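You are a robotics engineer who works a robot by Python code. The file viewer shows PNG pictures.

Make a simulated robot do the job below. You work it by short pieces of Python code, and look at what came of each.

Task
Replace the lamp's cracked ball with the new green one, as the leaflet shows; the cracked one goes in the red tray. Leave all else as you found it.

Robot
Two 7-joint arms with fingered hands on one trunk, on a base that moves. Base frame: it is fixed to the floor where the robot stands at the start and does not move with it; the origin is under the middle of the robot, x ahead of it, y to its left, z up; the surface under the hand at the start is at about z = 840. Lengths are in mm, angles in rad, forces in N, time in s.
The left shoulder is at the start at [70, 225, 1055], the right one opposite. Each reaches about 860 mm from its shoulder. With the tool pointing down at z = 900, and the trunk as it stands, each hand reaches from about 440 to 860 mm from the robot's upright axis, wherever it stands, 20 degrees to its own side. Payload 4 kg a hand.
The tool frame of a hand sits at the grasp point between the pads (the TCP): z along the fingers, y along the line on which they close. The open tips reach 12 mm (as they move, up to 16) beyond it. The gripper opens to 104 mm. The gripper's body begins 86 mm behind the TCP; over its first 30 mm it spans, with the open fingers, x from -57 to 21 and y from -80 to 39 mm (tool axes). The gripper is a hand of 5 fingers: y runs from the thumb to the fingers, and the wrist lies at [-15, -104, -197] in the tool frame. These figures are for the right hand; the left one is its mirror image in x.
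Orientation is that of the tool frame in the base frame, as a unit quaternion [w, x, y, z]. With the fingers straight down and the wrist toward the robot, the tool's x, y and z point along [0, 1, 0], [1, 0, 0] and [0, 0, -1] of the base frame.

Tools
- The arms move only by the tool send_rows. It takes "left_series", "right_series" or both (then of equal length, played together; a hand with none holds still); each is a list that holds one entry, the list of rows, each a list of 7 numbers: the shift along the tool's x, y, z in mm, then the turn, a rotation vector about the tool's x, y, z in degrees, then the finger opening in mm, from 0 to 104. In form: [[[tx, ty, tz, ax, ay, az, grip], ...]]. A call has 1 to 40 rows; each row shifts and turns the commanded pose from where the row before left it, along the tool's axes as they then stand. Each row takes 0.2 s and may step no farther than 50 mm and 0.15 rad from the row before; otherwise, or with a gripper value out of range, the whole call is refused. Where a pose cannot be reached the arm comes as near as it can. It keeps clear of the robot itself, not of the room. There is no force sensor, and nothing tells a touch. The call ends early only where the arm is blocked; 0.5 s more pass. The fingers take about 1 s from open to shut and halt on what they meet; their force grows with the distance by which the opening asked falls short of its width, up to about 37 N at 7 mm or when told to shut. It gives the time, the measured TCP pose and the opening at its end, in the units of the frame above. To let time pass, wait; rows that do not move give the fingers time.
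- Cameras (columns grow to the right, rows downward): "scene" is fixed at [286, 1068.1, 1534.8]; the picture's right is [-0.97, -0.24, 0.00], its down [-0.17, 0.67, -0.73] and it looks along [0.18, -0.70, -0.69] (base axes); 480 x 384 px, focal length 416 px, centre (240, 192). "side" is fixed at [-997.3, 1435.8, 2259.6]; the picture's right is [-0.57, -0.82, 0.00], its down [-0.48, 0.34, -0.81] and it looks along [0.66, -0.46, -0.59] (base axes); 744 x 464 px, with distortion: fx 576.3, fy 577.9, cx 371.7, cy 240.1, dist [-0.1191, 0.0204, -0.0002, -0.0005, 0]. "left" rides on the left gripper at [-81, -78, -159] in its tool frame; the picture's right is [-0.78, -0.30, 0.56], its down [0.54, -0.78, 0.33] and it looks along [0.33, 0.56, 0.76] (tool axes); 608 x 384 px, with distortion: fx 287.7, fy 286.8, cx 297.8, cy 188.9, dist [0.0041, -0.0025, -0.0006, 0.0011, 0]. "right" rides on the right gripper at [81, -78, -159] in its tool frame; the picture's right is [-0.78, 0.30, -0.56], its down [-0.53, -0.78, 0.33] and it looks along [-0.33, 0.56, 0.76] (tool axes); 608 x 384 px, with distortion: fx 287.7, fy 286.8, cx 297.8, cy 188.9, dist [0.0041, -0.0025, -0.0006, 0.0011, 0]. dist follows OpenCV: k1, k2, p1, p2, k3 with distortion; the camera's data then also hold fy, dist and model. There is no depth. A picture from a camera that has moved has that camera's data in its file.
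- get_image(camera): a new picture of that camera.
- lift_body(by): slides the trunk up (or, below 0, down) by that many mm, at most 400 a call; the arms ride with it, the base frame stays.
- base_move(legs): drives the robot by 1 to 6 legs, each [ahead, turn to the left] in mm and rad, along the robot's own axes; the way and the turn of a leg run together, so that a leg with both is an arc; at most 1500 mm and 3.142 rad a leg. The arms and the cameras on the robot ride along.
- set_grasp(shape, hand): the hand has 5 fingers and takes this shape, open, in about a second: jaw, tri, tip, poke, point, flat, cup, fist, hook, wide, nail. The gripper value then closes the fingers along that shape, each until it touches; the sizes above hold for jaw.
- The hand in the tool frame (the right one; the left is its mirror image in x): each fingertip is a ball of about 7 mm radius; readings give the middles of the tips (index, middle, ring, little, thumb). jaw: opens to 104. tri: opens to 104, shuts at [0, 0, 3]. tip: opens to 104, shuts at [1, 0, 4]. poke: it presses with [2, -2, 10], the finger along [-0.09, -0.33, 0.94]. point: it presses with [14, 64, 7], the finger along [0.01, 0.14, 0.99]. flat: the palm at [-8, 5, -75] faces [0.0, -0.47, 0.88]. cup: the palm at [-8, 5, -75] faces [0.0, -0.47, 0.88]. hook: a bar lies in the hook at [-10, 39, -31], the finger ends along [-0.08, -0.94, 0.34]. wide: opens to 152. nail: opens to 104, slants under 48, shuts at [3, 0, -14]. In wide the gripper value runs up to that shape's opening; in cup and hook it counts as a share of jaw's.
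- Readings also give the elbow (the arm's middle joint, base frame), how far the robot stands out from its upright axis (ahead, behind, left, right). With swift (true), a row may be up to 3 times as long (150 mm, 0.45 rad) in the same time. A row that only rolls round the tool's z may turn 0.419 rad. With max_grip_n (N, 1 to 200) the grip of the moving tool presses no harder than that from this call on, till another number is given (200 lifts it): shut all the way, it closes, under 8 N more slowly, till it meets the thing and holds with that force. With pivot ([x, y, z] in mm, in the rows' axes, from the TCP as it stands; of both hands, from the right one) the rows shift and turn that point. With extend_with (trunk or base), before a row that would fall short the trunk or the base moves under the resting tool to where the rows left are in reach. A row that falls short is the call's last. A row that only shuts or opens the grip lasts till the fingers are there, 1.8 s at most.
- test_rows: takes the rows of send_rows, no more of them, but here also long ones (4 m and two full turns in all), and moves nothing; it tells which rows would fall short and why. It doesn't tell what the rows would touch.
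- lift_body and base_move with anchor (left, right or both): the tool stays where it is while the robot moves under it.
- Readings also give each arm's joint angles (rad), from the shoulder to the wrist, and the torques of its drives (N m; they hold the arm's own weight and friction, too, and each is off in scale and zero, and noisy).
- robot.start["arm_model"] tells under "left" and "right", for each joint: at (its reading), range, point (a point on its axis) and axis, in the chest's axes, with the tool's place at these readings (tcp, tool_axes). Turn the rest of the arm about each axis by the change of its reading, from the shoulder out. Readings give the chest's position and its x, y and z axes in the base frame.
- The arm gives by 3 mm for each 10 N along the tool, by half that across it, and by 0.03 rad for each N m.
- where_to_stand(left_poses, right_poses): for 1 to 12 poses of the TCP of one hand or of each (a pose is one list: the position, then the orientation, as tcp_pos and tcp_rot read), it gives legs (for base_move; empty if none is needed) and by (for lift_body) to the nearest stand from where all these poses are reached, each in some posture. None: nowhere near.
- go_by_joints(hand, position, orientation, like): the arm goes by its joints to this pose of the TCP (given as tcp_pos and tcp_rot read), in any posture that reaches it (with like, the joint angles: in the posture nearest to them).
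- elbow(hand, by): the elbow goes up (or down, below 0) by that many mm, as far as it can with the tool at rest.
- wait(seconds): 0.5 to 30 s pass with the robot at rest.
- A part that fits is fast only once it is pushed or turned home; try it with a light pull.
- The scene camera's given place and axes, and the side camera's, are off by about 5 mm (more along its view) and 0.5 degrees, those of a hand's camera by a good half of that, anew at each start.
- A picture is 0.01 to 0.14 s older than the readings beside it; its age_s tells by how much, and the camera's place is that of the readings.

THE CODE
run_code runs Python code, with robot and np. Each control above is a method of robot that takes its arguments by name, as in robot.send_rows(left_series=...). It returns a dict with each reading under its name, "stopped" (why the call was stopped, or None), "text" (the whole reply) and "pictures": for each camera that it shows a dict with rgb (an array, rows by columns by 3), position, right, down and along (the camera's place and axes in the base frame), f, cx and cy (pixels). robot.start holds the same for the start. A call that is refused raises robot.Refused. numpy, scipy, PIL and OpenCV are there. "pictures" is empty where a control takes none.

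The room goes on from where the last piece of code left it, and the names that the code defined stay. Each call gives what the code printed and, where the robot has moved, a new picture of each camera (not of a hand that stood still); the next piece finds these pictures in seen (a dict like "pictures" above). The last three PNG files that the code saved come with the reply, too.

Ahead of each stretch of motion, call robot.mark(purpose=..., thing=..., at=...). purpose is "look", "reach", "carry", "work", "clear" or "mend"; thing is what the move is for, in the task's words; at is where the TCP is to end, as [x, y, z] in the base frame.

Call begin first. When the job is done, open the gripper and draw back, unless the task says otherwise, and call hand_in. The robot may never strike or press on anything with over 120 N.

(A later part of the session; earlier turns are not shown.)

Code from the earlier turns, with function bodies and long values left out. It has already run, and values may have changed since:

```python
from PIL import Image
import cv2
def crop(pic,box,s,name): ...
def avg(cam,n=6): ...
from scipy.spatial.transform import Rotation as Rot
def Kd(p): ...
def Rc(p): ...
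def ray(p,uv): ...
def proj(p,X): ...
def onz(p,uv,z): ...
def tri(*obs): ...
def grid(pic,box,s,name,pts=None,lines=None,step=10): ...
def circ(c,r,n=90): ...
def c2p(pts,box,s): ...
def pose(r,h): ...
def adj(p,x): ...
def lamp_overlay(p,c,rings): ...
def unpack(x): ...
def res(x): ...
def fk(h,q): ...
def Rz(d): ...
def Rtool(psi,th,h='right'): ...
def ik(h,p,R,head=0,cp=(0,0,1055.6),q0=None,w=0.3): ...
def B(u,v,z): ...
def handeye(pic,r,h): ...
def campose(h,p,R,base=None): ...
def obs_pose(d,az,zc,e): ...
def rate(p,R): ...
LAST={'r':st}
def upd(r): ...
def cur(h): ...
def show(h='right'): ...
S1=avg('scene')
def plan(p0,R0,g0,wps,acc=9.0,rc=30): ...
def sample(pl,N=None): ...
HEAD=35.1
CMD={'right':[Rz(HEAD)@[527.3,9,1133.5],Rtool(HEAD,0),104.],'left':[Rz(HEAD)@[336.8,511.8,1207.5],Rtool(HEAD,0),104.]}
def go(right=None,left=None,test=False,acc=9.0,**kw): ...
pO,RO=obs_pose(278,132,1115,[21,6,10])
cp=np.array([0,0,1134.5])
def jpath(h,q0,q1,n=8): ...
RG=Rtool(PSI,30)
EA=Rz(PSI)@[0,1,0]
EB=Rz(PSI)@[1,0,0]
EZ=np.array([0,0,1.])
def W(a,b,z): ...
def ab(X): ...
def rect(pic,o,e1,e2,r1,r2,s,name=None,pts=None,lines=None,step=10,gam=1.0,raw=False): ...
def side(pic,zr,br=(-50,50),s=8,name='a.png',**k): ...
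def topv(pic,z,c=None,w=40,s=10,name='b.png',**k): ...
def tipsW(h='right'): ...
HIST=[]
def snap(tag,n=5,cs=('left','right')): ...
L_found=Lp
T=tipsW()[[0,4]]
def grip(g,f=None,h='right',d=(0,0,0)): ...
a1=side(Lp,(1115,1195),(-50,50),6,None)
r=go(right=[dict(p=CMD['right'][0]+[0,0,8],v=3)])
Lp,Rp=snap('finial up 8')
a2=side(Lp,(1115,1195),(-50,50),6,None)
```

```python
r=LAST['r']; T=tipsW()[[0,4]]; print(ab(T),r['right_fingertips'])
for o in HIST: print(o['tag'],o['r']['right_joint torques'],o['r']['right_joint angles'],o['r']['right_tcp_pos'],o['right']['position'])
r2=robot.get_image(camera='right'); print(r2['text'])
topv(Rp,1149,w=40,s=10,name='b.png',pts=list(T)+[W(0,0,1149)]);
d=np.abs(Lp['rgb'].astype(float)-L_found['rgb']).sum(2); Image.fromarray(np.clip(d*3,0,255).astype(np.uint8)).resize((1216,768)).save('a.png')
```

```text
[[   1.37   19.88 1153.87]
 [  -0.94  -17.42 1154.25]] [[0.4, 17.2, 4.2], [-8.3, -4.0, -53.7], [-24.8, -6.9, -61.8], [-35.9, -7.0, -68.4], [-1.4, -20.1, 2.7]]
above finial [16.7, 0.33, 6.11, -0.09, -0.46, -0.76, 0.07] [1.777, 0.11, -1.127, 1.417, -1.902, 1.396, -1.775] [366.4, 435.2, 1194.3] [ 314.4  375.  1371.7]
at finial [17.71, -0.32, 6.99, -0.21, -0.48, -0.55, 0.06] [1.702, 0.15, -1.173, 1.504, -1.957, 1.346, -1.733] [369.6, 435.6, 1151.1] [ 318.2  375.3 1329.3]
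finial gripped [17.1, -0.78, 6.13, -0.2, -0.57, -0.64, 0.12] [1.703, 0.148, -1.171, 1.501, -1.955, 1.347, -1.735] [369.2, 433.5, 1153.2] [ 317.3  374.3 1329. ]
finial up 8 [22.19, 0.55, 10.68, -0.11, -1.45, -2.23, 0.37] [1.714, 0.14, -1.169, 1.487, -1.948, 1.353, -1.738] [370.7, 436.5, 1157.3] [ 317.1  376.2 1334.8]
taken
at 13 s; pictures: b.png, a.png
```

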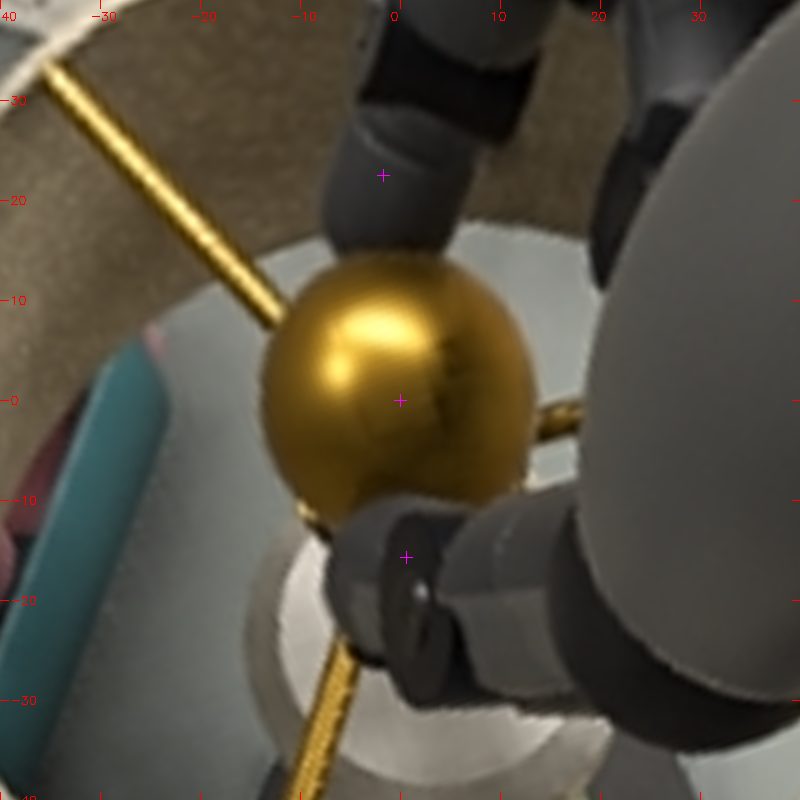

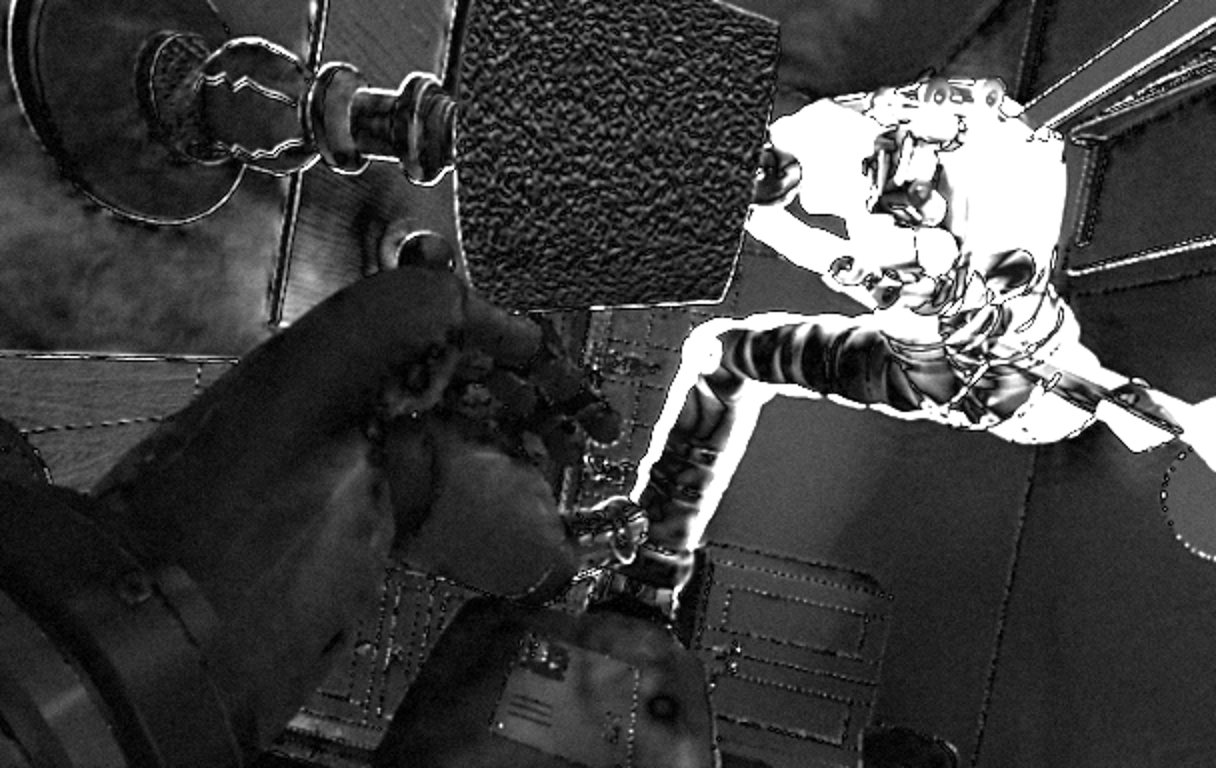

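```python
def jac(h,q):
    p0,R0_,_=fk(h,q); J=np.zeros((6,7))
    for i in range(7):
        dq=np.array(q,float); dq[i]+=1e-5; p1,R1_,_=fk(h,dq)
        J[:3,i]=Rz(HEAD)@(p1-p0)/1e-5/1000; J[3:,i]=Rz(HEAD)@Rot.from_matrix(R1_@R0_.T).as_rotvec()/1e-5
    return J
def force(r,r0,h='right'):
    J=jac(h,r[h+'_joint angles'])[:3]; dt=np.array(r[h+'_joint torques'])-np.array(r0[h+'_joint torques'])
    w=1/np.array([.5,.5,.4,.3,.1,.1,.05]); F=np.linalg.lstsq((J*w).T,dt*w,rcond=None)[0]
    return np.array([F@EA,F@EB,F[2]])
print(force(HIST[3]['r'],HIST[1]['r']),force(HIST[3]['r'],HIST[2]['r']),force(HIST[2]['r'],HIST[1]['r']))
print(jac('right',LAST['r']['right_joint angles'])[:3])
```

```text
[1.77 2.37 9.5 ] [ 0.11  0.79 11.06] [ 1.67  1.58 -1.57]
[[-0.02  0.58 -0.07 -0.36 -0.2   0.1  -0.01]
 [-0.01 -0.18  0.01 -0.09 -0.06 -0.15  0.03]
 [ 0.48  0.05  0.43 -0.01 -0.06 -0.13  0.03]]
at 13 s; pictures: none, as the robot has not moved
```

```python
def shift(A,Bm,box):
    a=cv2.cvtColor(A['rgb'],cv2.COLOR_RGB2GRAY).astype(np.float32); b=cv2.cvtColor(Bm['rgb'],cv2.COLOR_RGB2GRAY).astype(np.float32)
    x0,y0,x1,y1=box; Wm=np.float32([[1,0,x0],[0,1,y0]])
    try: cc,Wm=cv2.findTransformECC(a[y0:y1,x0:x1],b,Wm,cv2.MOTION_TRANSLATION,(3,100,1e-6),None,1)
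    except Exception as e: return None
    return np.array([Wm[0,2]-x0,Wm[1,2]-y0,cc])
def lampshift():
    S=avg('scene',4); print('scene px shift base',shift(S1,S,(243,196,305,243)),'shade',shift(S1,S,(236,135,323,180)),'tray',shift(S1,S,(145,105,212,150))); return S
lampshift()
robot.mark(purpose='work',thing='lamp finial',at=list(CMD['right'][0]+[0,0,3]))
r=go(right=[dict(p=CMD['right'][0]+[0,0,3],v=1)],max_grip_n=24)
Lp,Rp=snap('finial up 11'); print(force(r,HIST[1]['r']),r['right_fingertips']); lampshift()
side(Lp,(1115,1195),(-50,50),8,'a.png');
```

```text
scene px shift base [-0.07 -0.02  1.  ] shade [0.02 0.04 0.99] tray [ 0.01 -0.    1.  ]
right N 4 t 14.1 cmd [ 370.52  434.94 1164.3 ] meas-cmd [-1.52  0.36  1.7 ] rot mrad [ 5.76 -1.15  0.05] open 13.9
[ 0.62 -0.08 -3.78] [[1.7, 12.0, 4.5], [-7.9, -4.3, -53.6], [-25.3, -5.8, -59.8], [-36.3, -7.6, -65.6], [1.8, -11.7, 2.2]]
scene px shift base [-0.08  0.01  1.  ] shade [ 0.02 -0.    1.  ] tray [0.01 0.   1.  ]
at 14 s; pictures: scene, right, side, a.png
```

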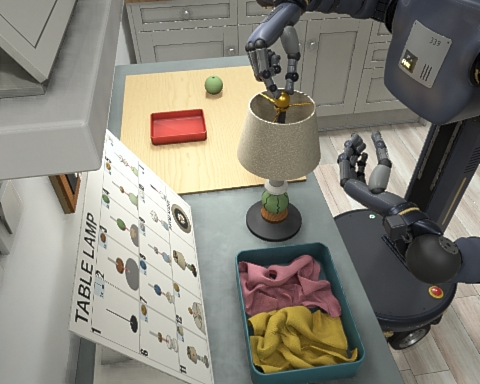

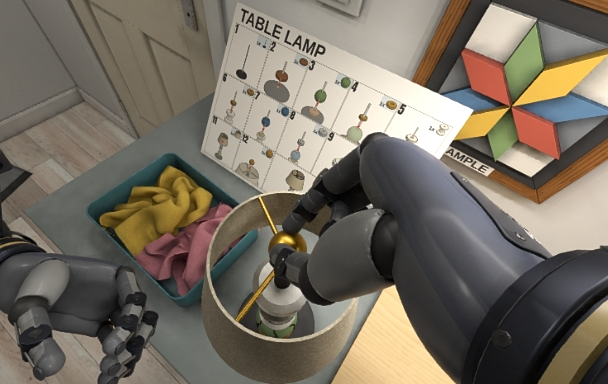

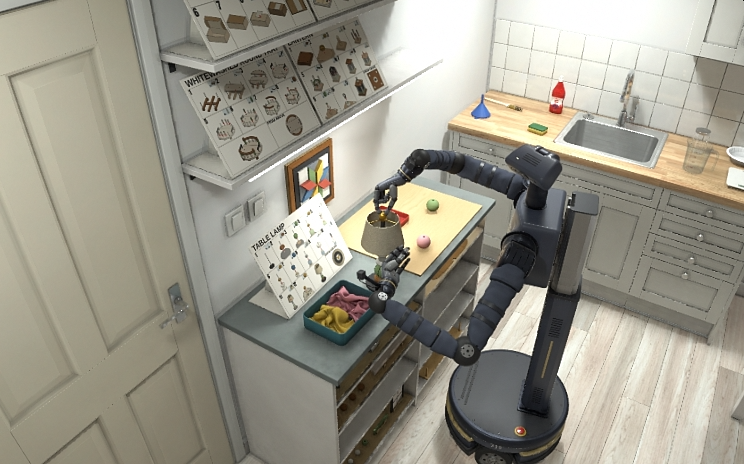

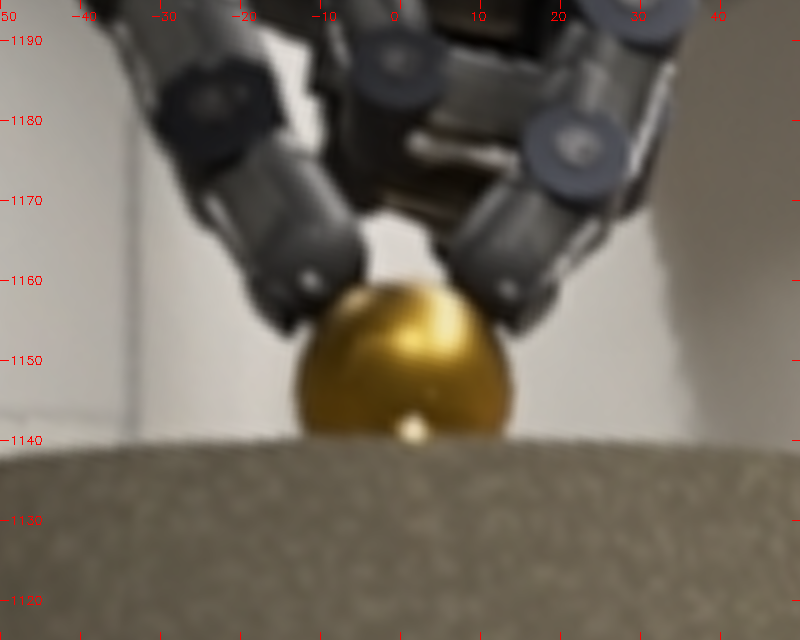

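```python
def TP(a,b,z,R=None):
    R=RG if R is None else R
    return W(a,b,z)-R@[0,0,3.3]
RS=Rtool(54,30)
robot.mark(purpose='mend',thing='lamp finial',at=list(TP(0,1,1146.8,RS)))
grip(40)
r=go(right=[dict(p=TP(0,1,1146.8,RS),R=RS,v=16)])
r0=r
Lp,Rp=snap('finial regrip open'); a1=side(Lp,(1115,1195),(-50,50),6,None); b1=topv(Rp,1145,w=40,s=7.5,name=None,pts=list(tipsW()[[0,4]]))
grip(0,22)
Lp,Rp=snap('finial regrip'); a2=side(Lp,(1115,1195),(-50,50),6,None); b2=topv(Rp,1145,w=40,s=7.5,name=None,pts=list(tipsW()[[0,4]]))
Image.fromarray(np.vstack([np.hstack([a1,a2]),np.hstack([b1,b2])])).save('a.png'); print(force(LAST['r'],r0))
```

```text
grip t 15.6 open 40.8 tips [[1.4, 25.8, 3.9], [0.0, -28.1, 3.4]] meas-cmd [ 0.58  1.26 -1.5 ]
right N 6 t 17.1 cmd [ 370.08  435.2  1149.66] meas-cmd [ 0.52  0.7  -2.16] rot mrad [-0.73 -4.87  3.18] open 40.6
grip t 18.6 open 19.7 tips [[2.7, 16.5, 4.4], [0.1, -18.5, 3.5]] meas-cmd [-0.28 -0.6  -3.46]
[1.26 2.48 3.4 ]
at 19 s; pictures: scene, right, side, a.png
```

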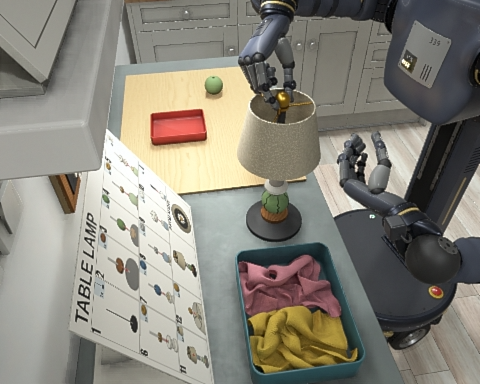

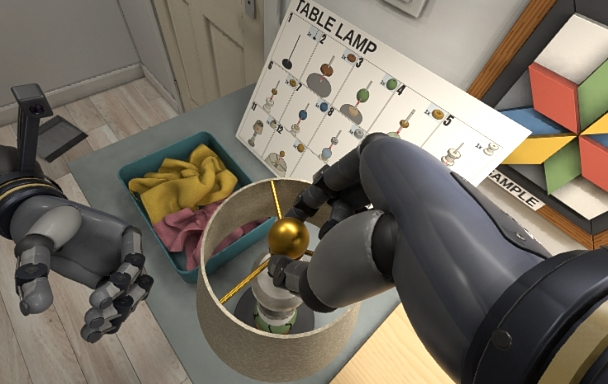

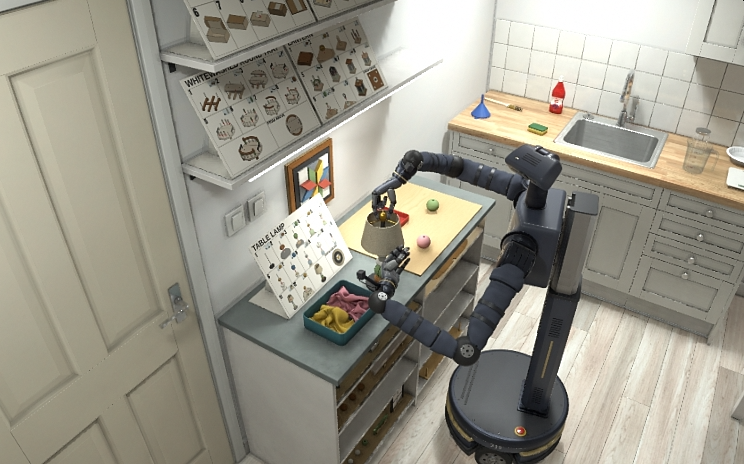

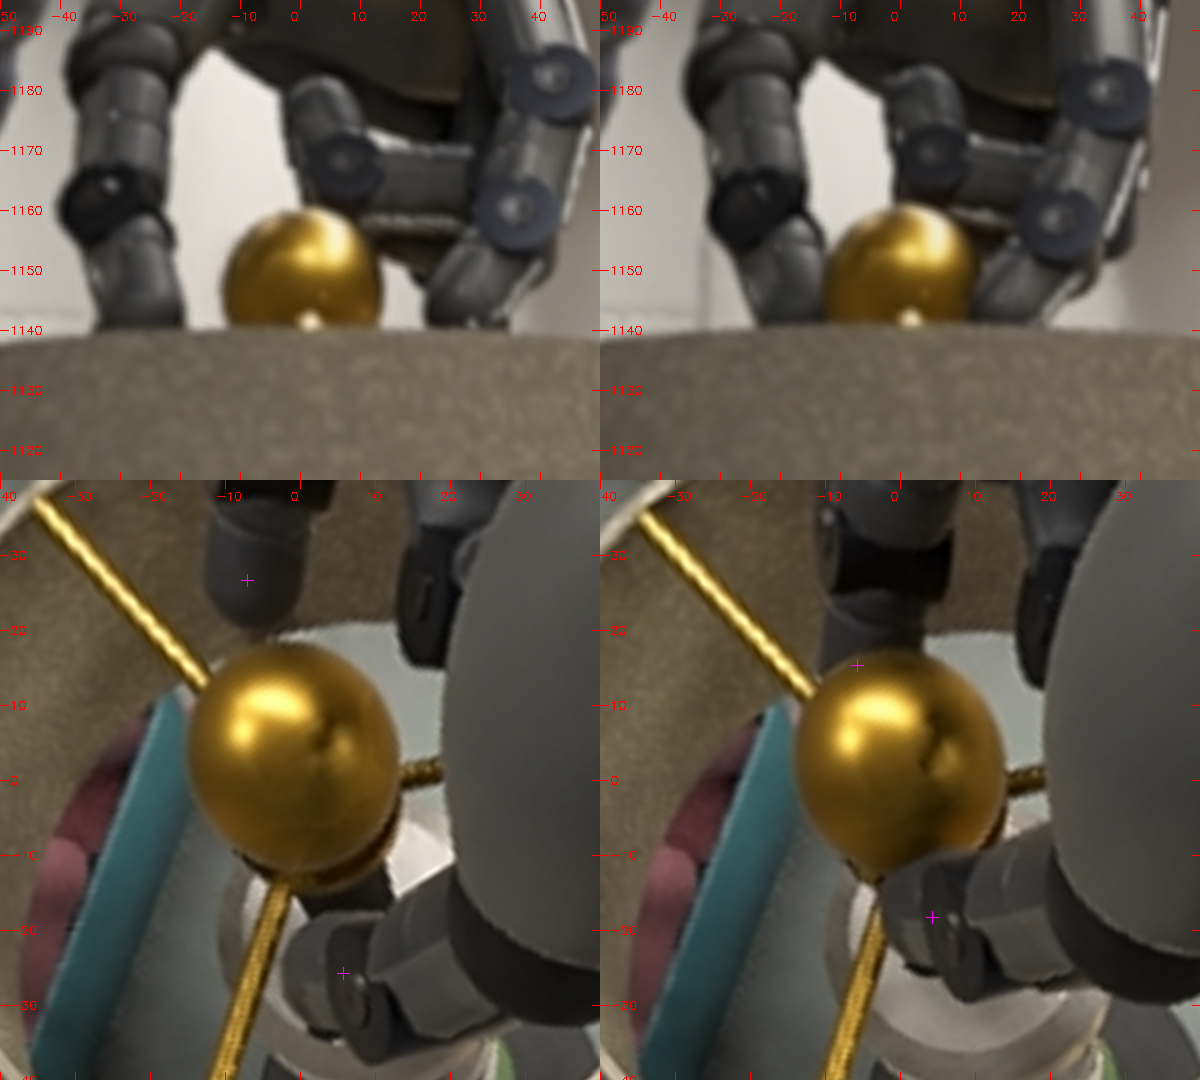

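```python
robot.mark(purpose='work',thing='lamp finial',at=list(CMD['right'][0]+[0,0,7]))
r=go(right=[dict(p=CMD['right'][0]+[0,0,7],v=1.5)])
Lp,Rp=snap('finial pull'); print(force(r,r0),r['right_fingertips']); lampshift()
side(Lp,(1115,1195),(-50,50),8,'a.png');
```

```text
right N 5 t 20.1 cmd [ 370.08  435.2  1156.66] meas-cmd [ 0.72  2.3  -5.96] rot mrad [-4.03  0.81  0.22] open 17.9
[-0.27  0.59 16.98] [[2.7, 16.5, 4.4], [-8.7, -2.2, -57.9], [-24.6, -5.2, -65.8], [-37.4, -5.7, -71.0], [-1.9, -18.5, 2.8]]
scene px shift base [-1.42  0.4   0.98] shade [-1.03  0.4   0.98] tray [0.01 0.   1.  ]
at 20 s; pictures: scene, side, a.png
```

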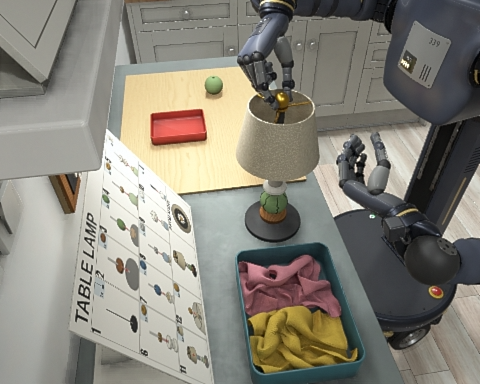

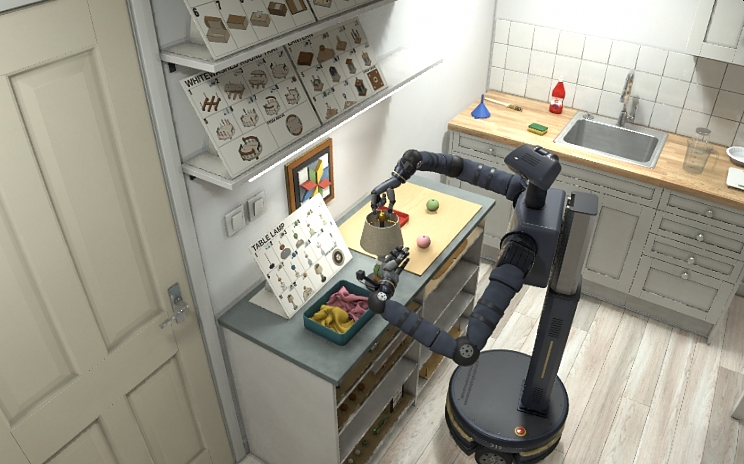

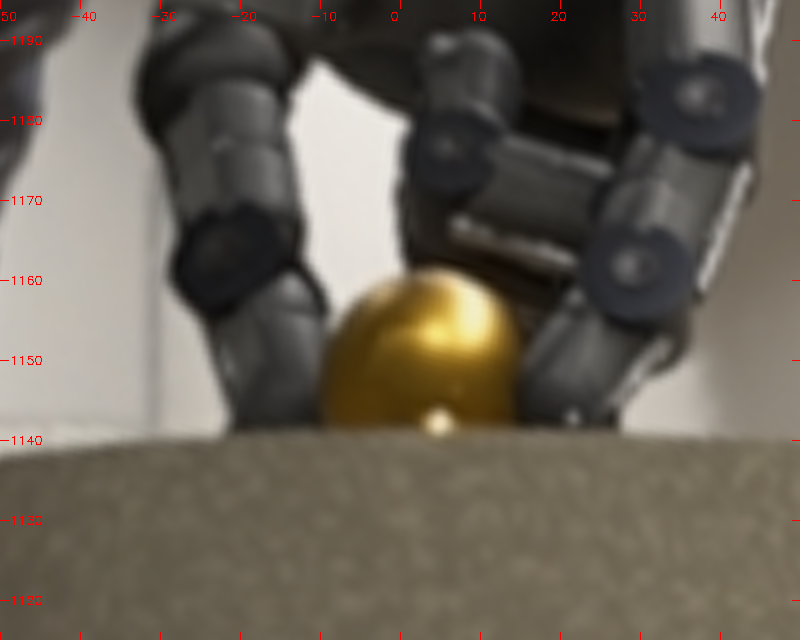

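```python
robot.mark(purpose='mend',thing='lamp',at=list(CMD['right'][0]-[0,0,8]))
r=go(right=[dict(p=CMD['right'][0]-[0,0,8],v=3)])
Lp,Rp=snap('lamp down'); print(force(r,r0)); lampshift()
rings=[(986,24),(977,24),(946,24),(938,24),(950,14.5),(970,14.5)]
side(Lp,(860,1020),(-50,50),7,'a.png',gam=0.7);
side(L_found,(860,1020),(-50,50),7,'b.png',gam=0.7,lines=[circ(W(0,0.7,z),r_) for z,r_ in rings]);
print(RO,LAST['r']['left_joint angles'])
```

```text
right N 3 t 21.2 cmd [ 370.08  435.2  1148.66] meas-cmd [ 0.52  0.6  -0.36] rot mrad [2.73 1.19 0.14] open 17.9
[ 0.79 -2.2   6.23]
scene px shift base [-1.11  0.31  0.98] shade [-0.71  0.25  0.98] tray [ 0.01 -0.    1.  ]
[[-0.52  0.85  0.08]
 [-0.48 -0.22 -0.85]
 [-0.7  -0.48  0.52]] [0.333, 0.864, -0.038, 1.674, 2.55, -1.417, 1.138]
at 21 s; pictures: scene, side, a.png, b.png
```

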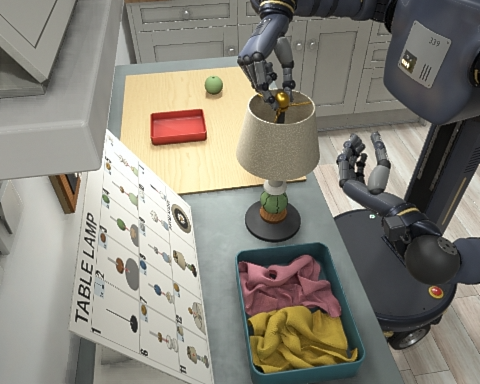

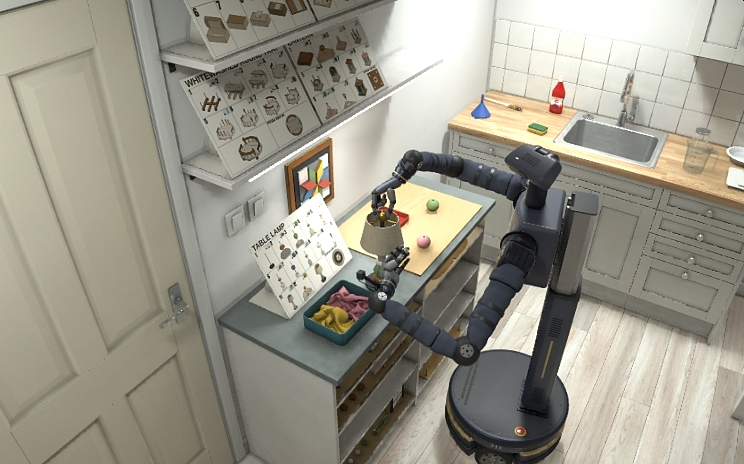

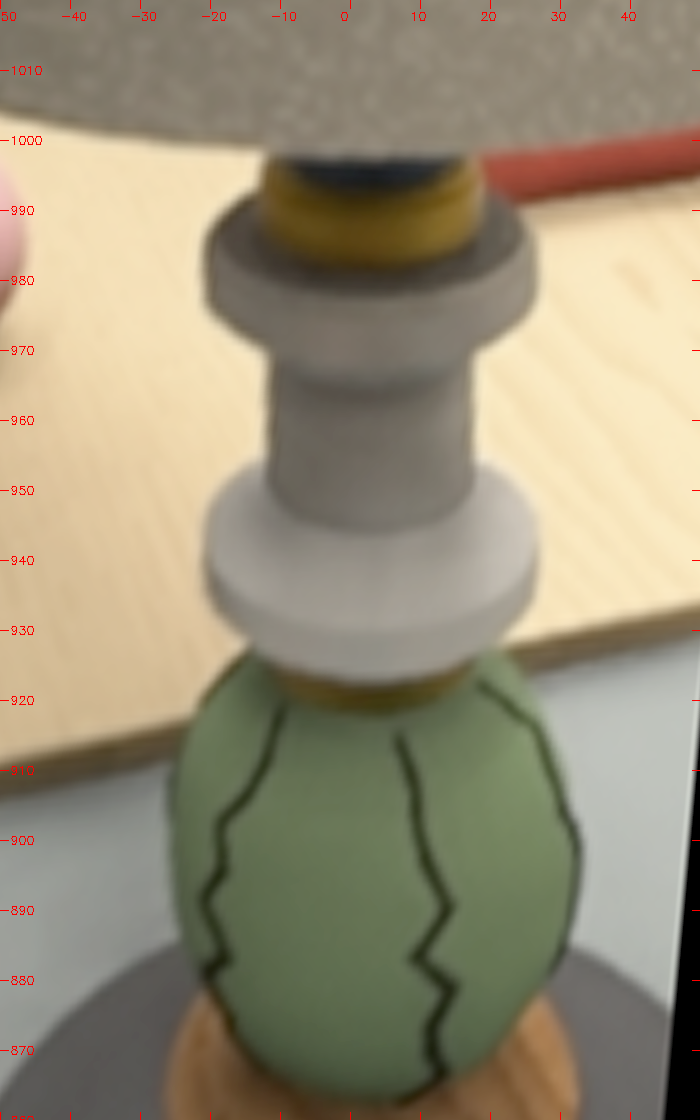

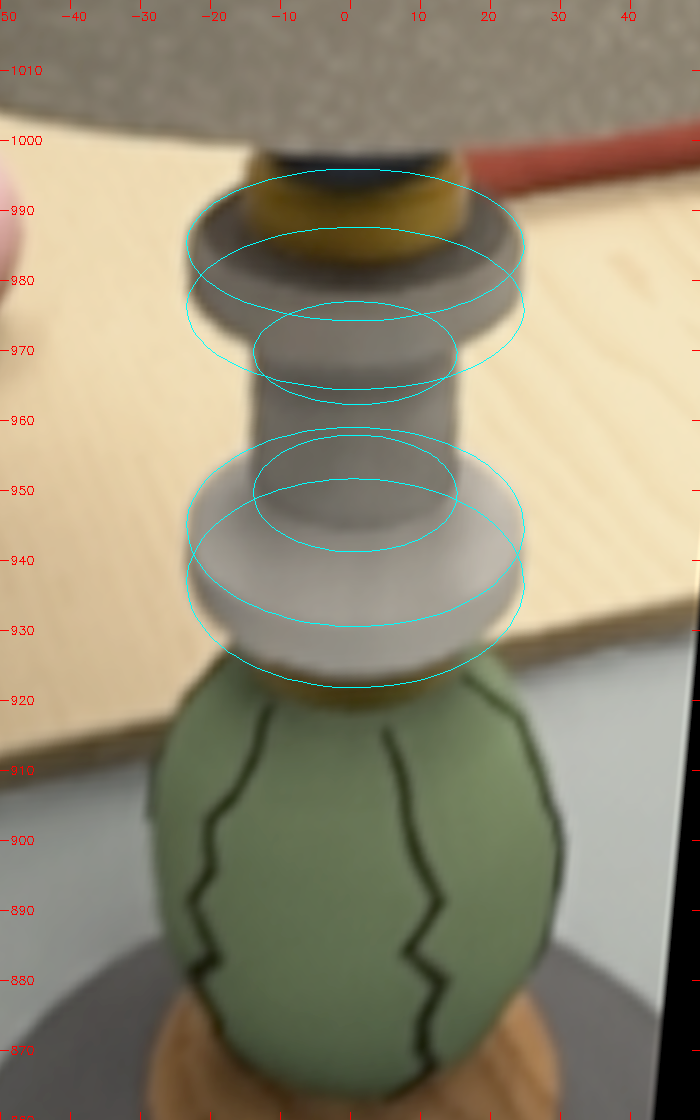

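```python
def Rside(hd,pitch):
    d=np.array([np.cos(np.radians(hd)),np.sin(np.radians(hd)),0]); z=d*np.cos(np.radians(pitch))-EZ*np.sin(np.radians(pitch))
    y=np.cross(EZ,d); return np.array([np.cross(y,z),y,z]).T
ql=np.array(LAST['r']['left_joint angles']); SP=W(0,3,963.5)
for hd in(-75,-60,-45,-30):
    RH=Rside(hd,15); pH=SP-RH@[0,0,3.3]
    q,e,el,wr,mg=ik('left',pH,RH,HEAD,cp,ql); print(hd,q,round(e,2),el.round(),wr.round(),round(mg,2),np.degrees(Rot.from_matrix(RH@RO.T).magnitude()).round())
    go(left=[dict(p=pH-RH[:,2]*115,R=RH,g=50,rc=40),dict(p=pH,v=25)],test=True)
```

```text
-75 [ 0.56  0.63 -0.3   1.51  1.91 -1.16  0.3 ] 0.0 [-51. 472. 916.] [ 218.  601. 1001.] 0.84 59.0
17 every row is in reach
left fingertips at the last pose, as now bent (base frame): [[388.0, 440.0, 969.0], [387.0, 446.0, 953.0], [385.0, 453.0, 939.0], [382.0, 468.0, 926.0], [354.0, 434.0, 964.0]]
-60 [ 0.39  0.7  -0.25  1.76  1.72 -0.86  0.55] 0.0 [-99. 461. 906.] [ 181.  556. 1001.] 0.75 64.0
18 every row is in reach
left fingertips at the last pose, as now bent (base frame): [[387.0, 444.0, 969.0], [385.0, 450.0, 953.0], [381.0, 456.0, 938.0], [374.0, 470.0, 926.0], [356.0, 430.0, 964.0]]
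-45 [ 0.22  0.61 -0.13  1.98  1.24 -0.76  0.93] 0.0 [-115.  423.  874.] [ 157.  503. 1001.] 0.53 72.0
19 every row is in reach
left fingertips at the last pose, as now bent (base frame): [[384.0, 448.0, 969.0], [381.0, 453.0, 953.0], [376.0, 458.0, 938.0], [366.0, 470.0, 926.0], [358.0, 426.0, 964.0]]
-30 [ 0.11  0.31  0.01  2.15  0.73 -0.91  1.14] 0.0 [-85. 338. 825.] [ 147.  446. 1001.] 0.36 81.0
20 every row is in reach
left fingertips at the last pose, as now bent (base frame): [[381.0, 452.0, 969.0], [377.0, 455.0, 953.0], [371.0, 459.0, 938.0], [358.0, 467.0, 926.0], [362.0, 423.0, 964.0]]
at 21 s; pictures: scene, side
```

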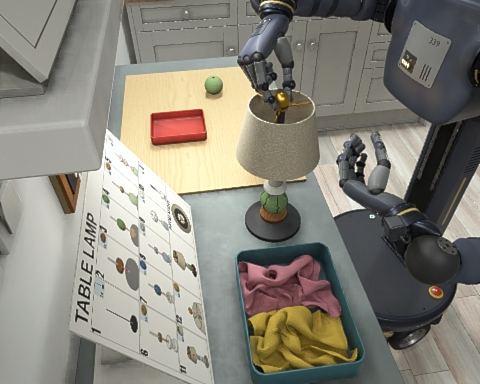

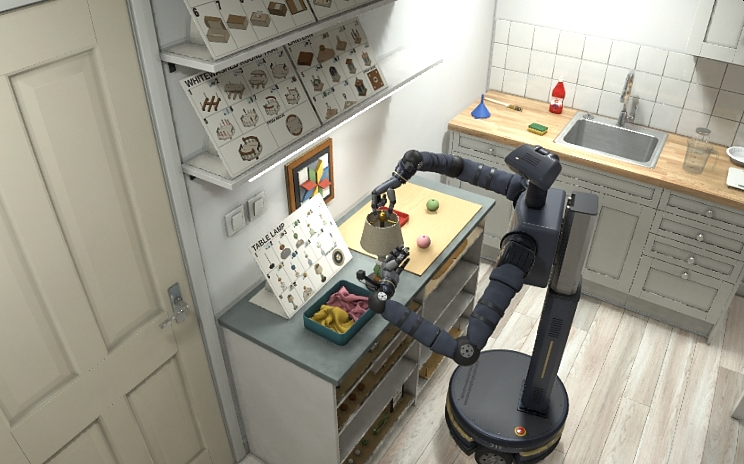

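```python
RH=Rside(-45,15); pH=SP-RH@[0,0,3.3]
robot.mark(purpose='reach',thing='lamp stem (to hold the lamp down)',at=list(pH))
r=go(left=[dict(p=pH-RH[:,2]*112,R=RH,g=45)])
r=upd(robot.set_grasp(shape='tip',hand='left')); CMD['left'][2]=104.; print(r['left_fingertips'])
Lp,Rp=snap('left pregrasp')
yv=RH[:,1]; T=tipsW('left')[[0,4]]
rect(Lp,SP*[1,1,0],-yv,EZ,(-80,80),(860,1050),5,'a.png',pts=[SP],lines=[circ(W(0,3,z),r_) for z,r_ in [(988,23),(945,24),(953,14.5)]]);
```

```text
left N 15 t 25.2 cmd [291.48 516.26 993.34] meas-cmd [0.52 0.64 1.16] rot mrad [ 0.4  -1.11  2.26] open 43.8
[[-0.4, 57.7, 2.0], [9.5, -4.1, -42.0], [25.3, -7.4, -49.8], [36.1, -7.8, -58.8], [0.1, -59.0, 1.7]]
at 26 s; pictures: scene, left, side, a.png
```

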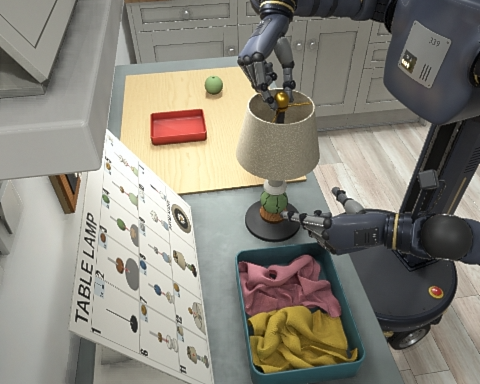

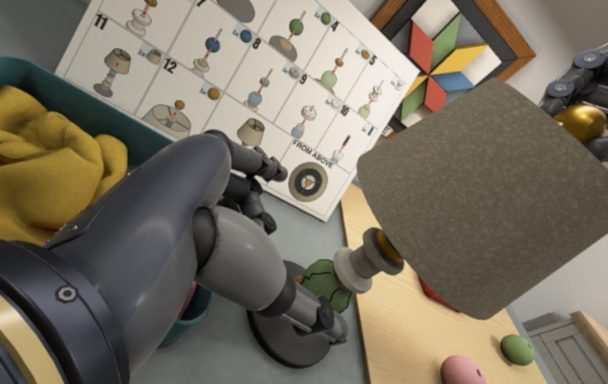

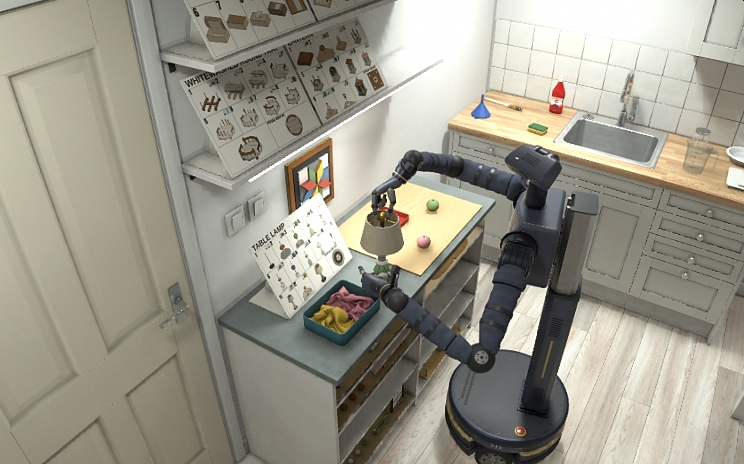

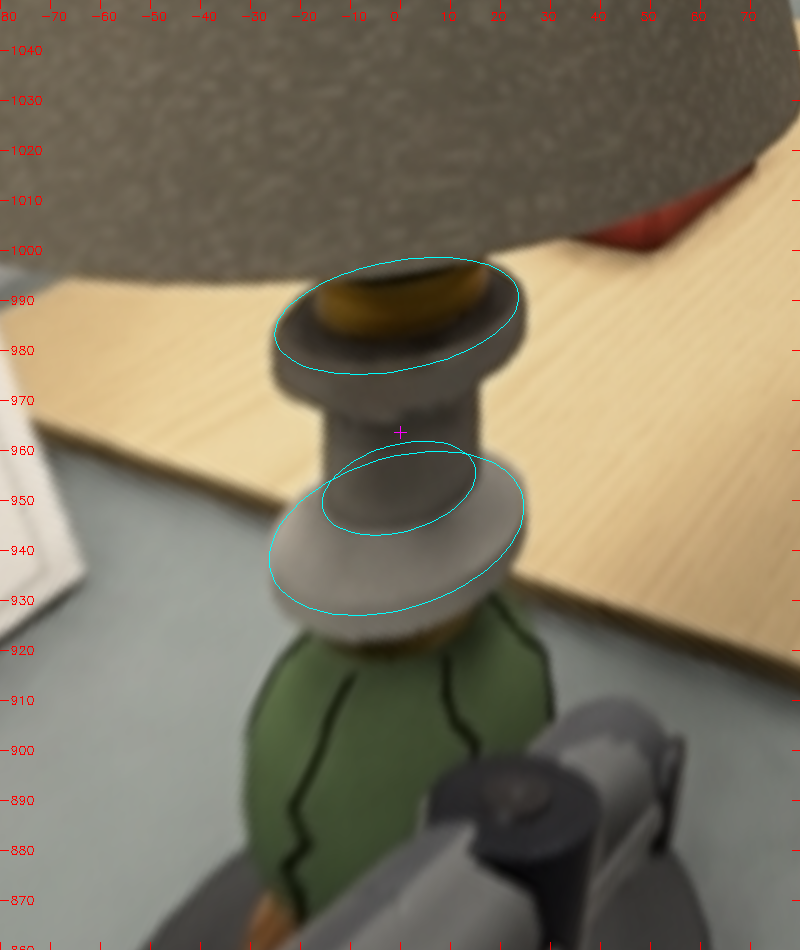

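```python
crop(Lp,(130,70,240,145),11,'c.png')
pH=W(0,2.6,959.5)-RH@[0,0,3.5]
robot.mark(purpose='reach',thing='lamp stem (to hold the lamp down)',at=list(pH))
r=go(left=[dict(p=pH-RH[:,2]*45,g=58,v=30),dict(p=pH,g=46,v=20)])
rl0=r
Lp,Rp=snap('left at spool')
T=tipsW('left')[[0,4]]; print(ab(T))
rect(Lp,SP*[1,1,0],-yv,EZ,(-60,60),(900,1020),7,'a.png',pts=list(T),lines=[circ(W(0,3,z),r_) for z,r_ in [(988,23),(945,24),(953,14.5)]]);
```

```text
left N 8 t 28.2 cmd [367.54 439.63 960.41] meas-cmd [-0.04  0.47 -0.91] rot mrad [ 0.4  -1.11  2.26] open 45.4
[[  0.95  32.91 958.34]
 [ -0.6  -29.3  958.36]]
at 28 s; pictures: scene, left, side, c.png, a.png
```

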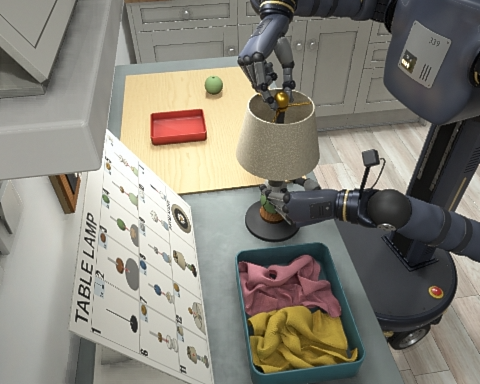

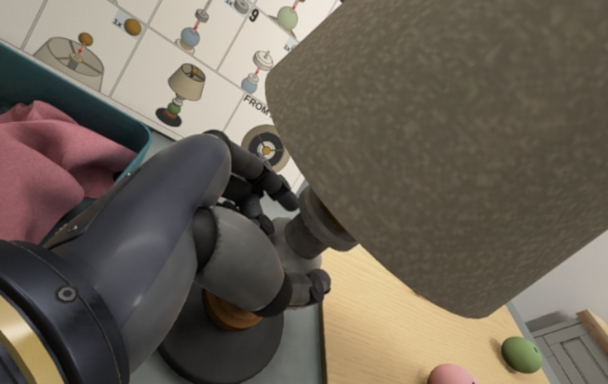

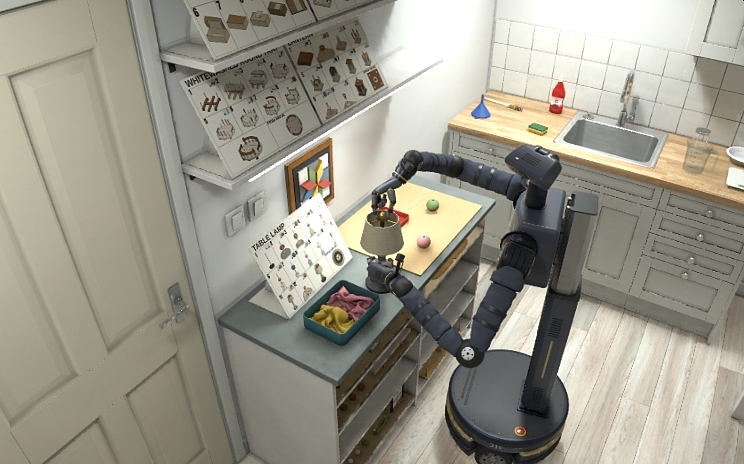

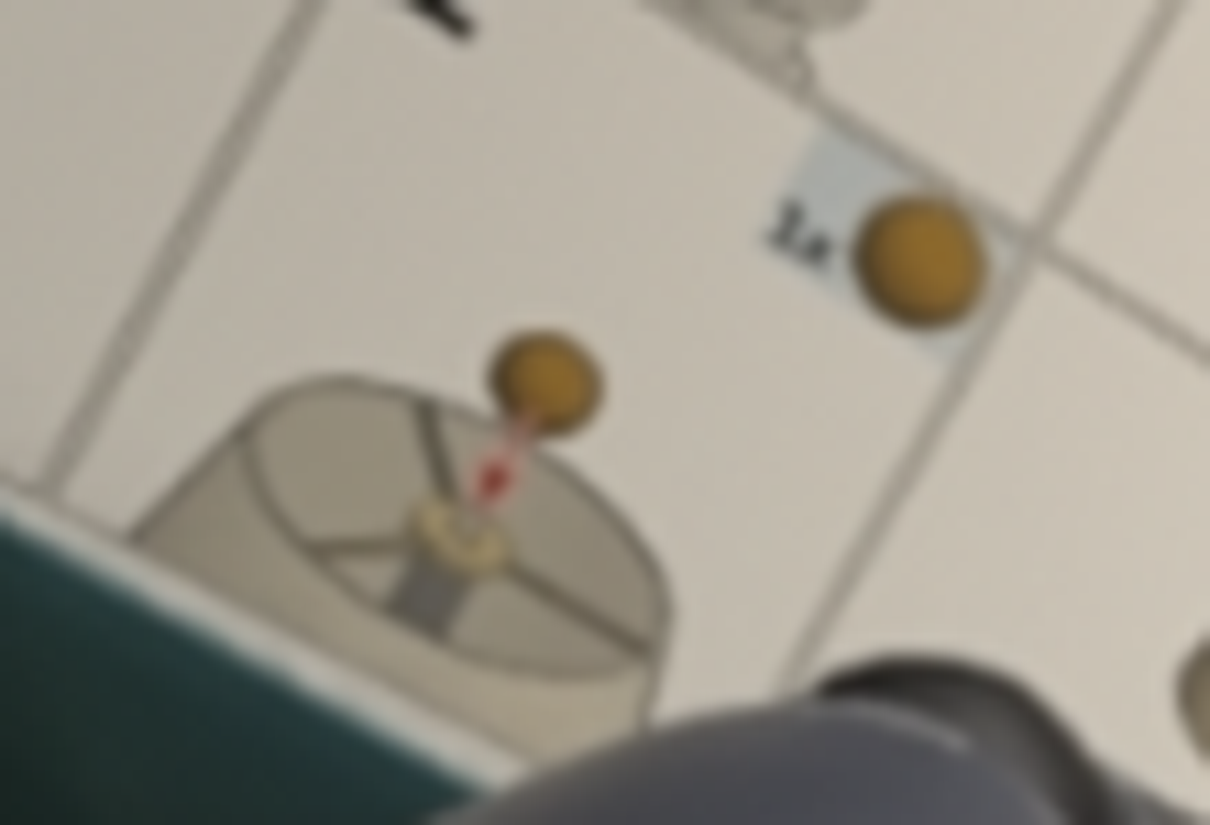

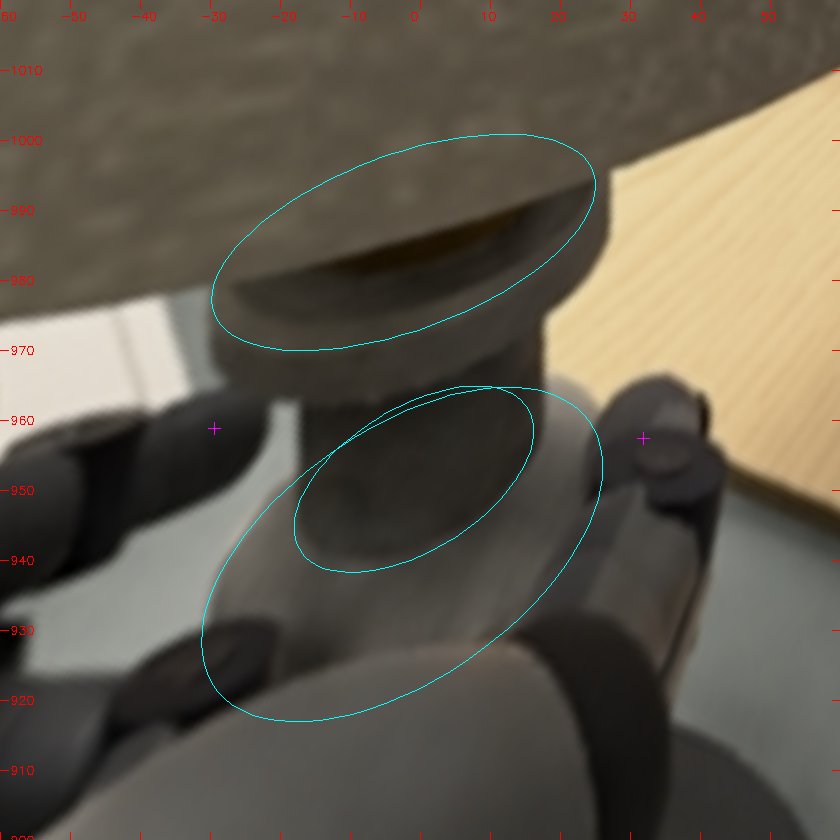

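```python
robot.mark(purpose='work',thing='lamp finial',at=list(CMD['right'][0]+[0,0,14]))
grip(0,26,h='left')
r=go(right=[dict(p=CMD['right'][0]+[0,0,14],v=2.2)],left=[dict(p=CMD['left'][0]-[0,0,3],v=1)])
Lp,Rp=snap('finial pull 2'); print('right',force(r,r0),'left',force(r,rl0,'left'),r['right_fingertips']); S=lampshift()
topv(Rp,1150,w=40,s=10,name='b.png',pts=list(tipsW()[[0,4]]));
Image.fromarray(np.hstack([grid(S1,(235,60,330,250),5,None),grid(S,(235,60,330,250),5,None)])).save('a.png')
```

```text
grip t 29.8 open 27.2 tips [[-0.4, 18.9, 3.1], [-2.0, -19.9, 1.9]] meas-cmd [-0.54  0.97 -0.41]
right N 7 t 31.9 cmd [ 370.08  435.2  1162.66] meas-cmd [ 2.42 -2.1   5.44] rot mrad [16.18 -1.15 -3.14] open 0.0
left N 7 t 31.9 cmd [367.54 439.63 957.41] meas-cmd [-1.24 -1.43  2.79] rot mrad [ 3.7  -6.83 -1.76] open 20.2
right [ 3.19 -3.08 -4.13] left [ 3.13 -1.66 -5.73] [[0.9, 9.5, 5.2], [-7.7, -2.9, -50.6], [-25.2, -6.9, -57.3], [-36.8, -6.3, -63.4], [-0.4, -7.4, 3.1]]
scene px shift base [-1.15  0.39  0.89] shade [0.22 0.35 0.97] tray [ 0.01 -0.01  1.  ]
at 32 s; pictures: scene, right, left, side, b.png, a.png
```

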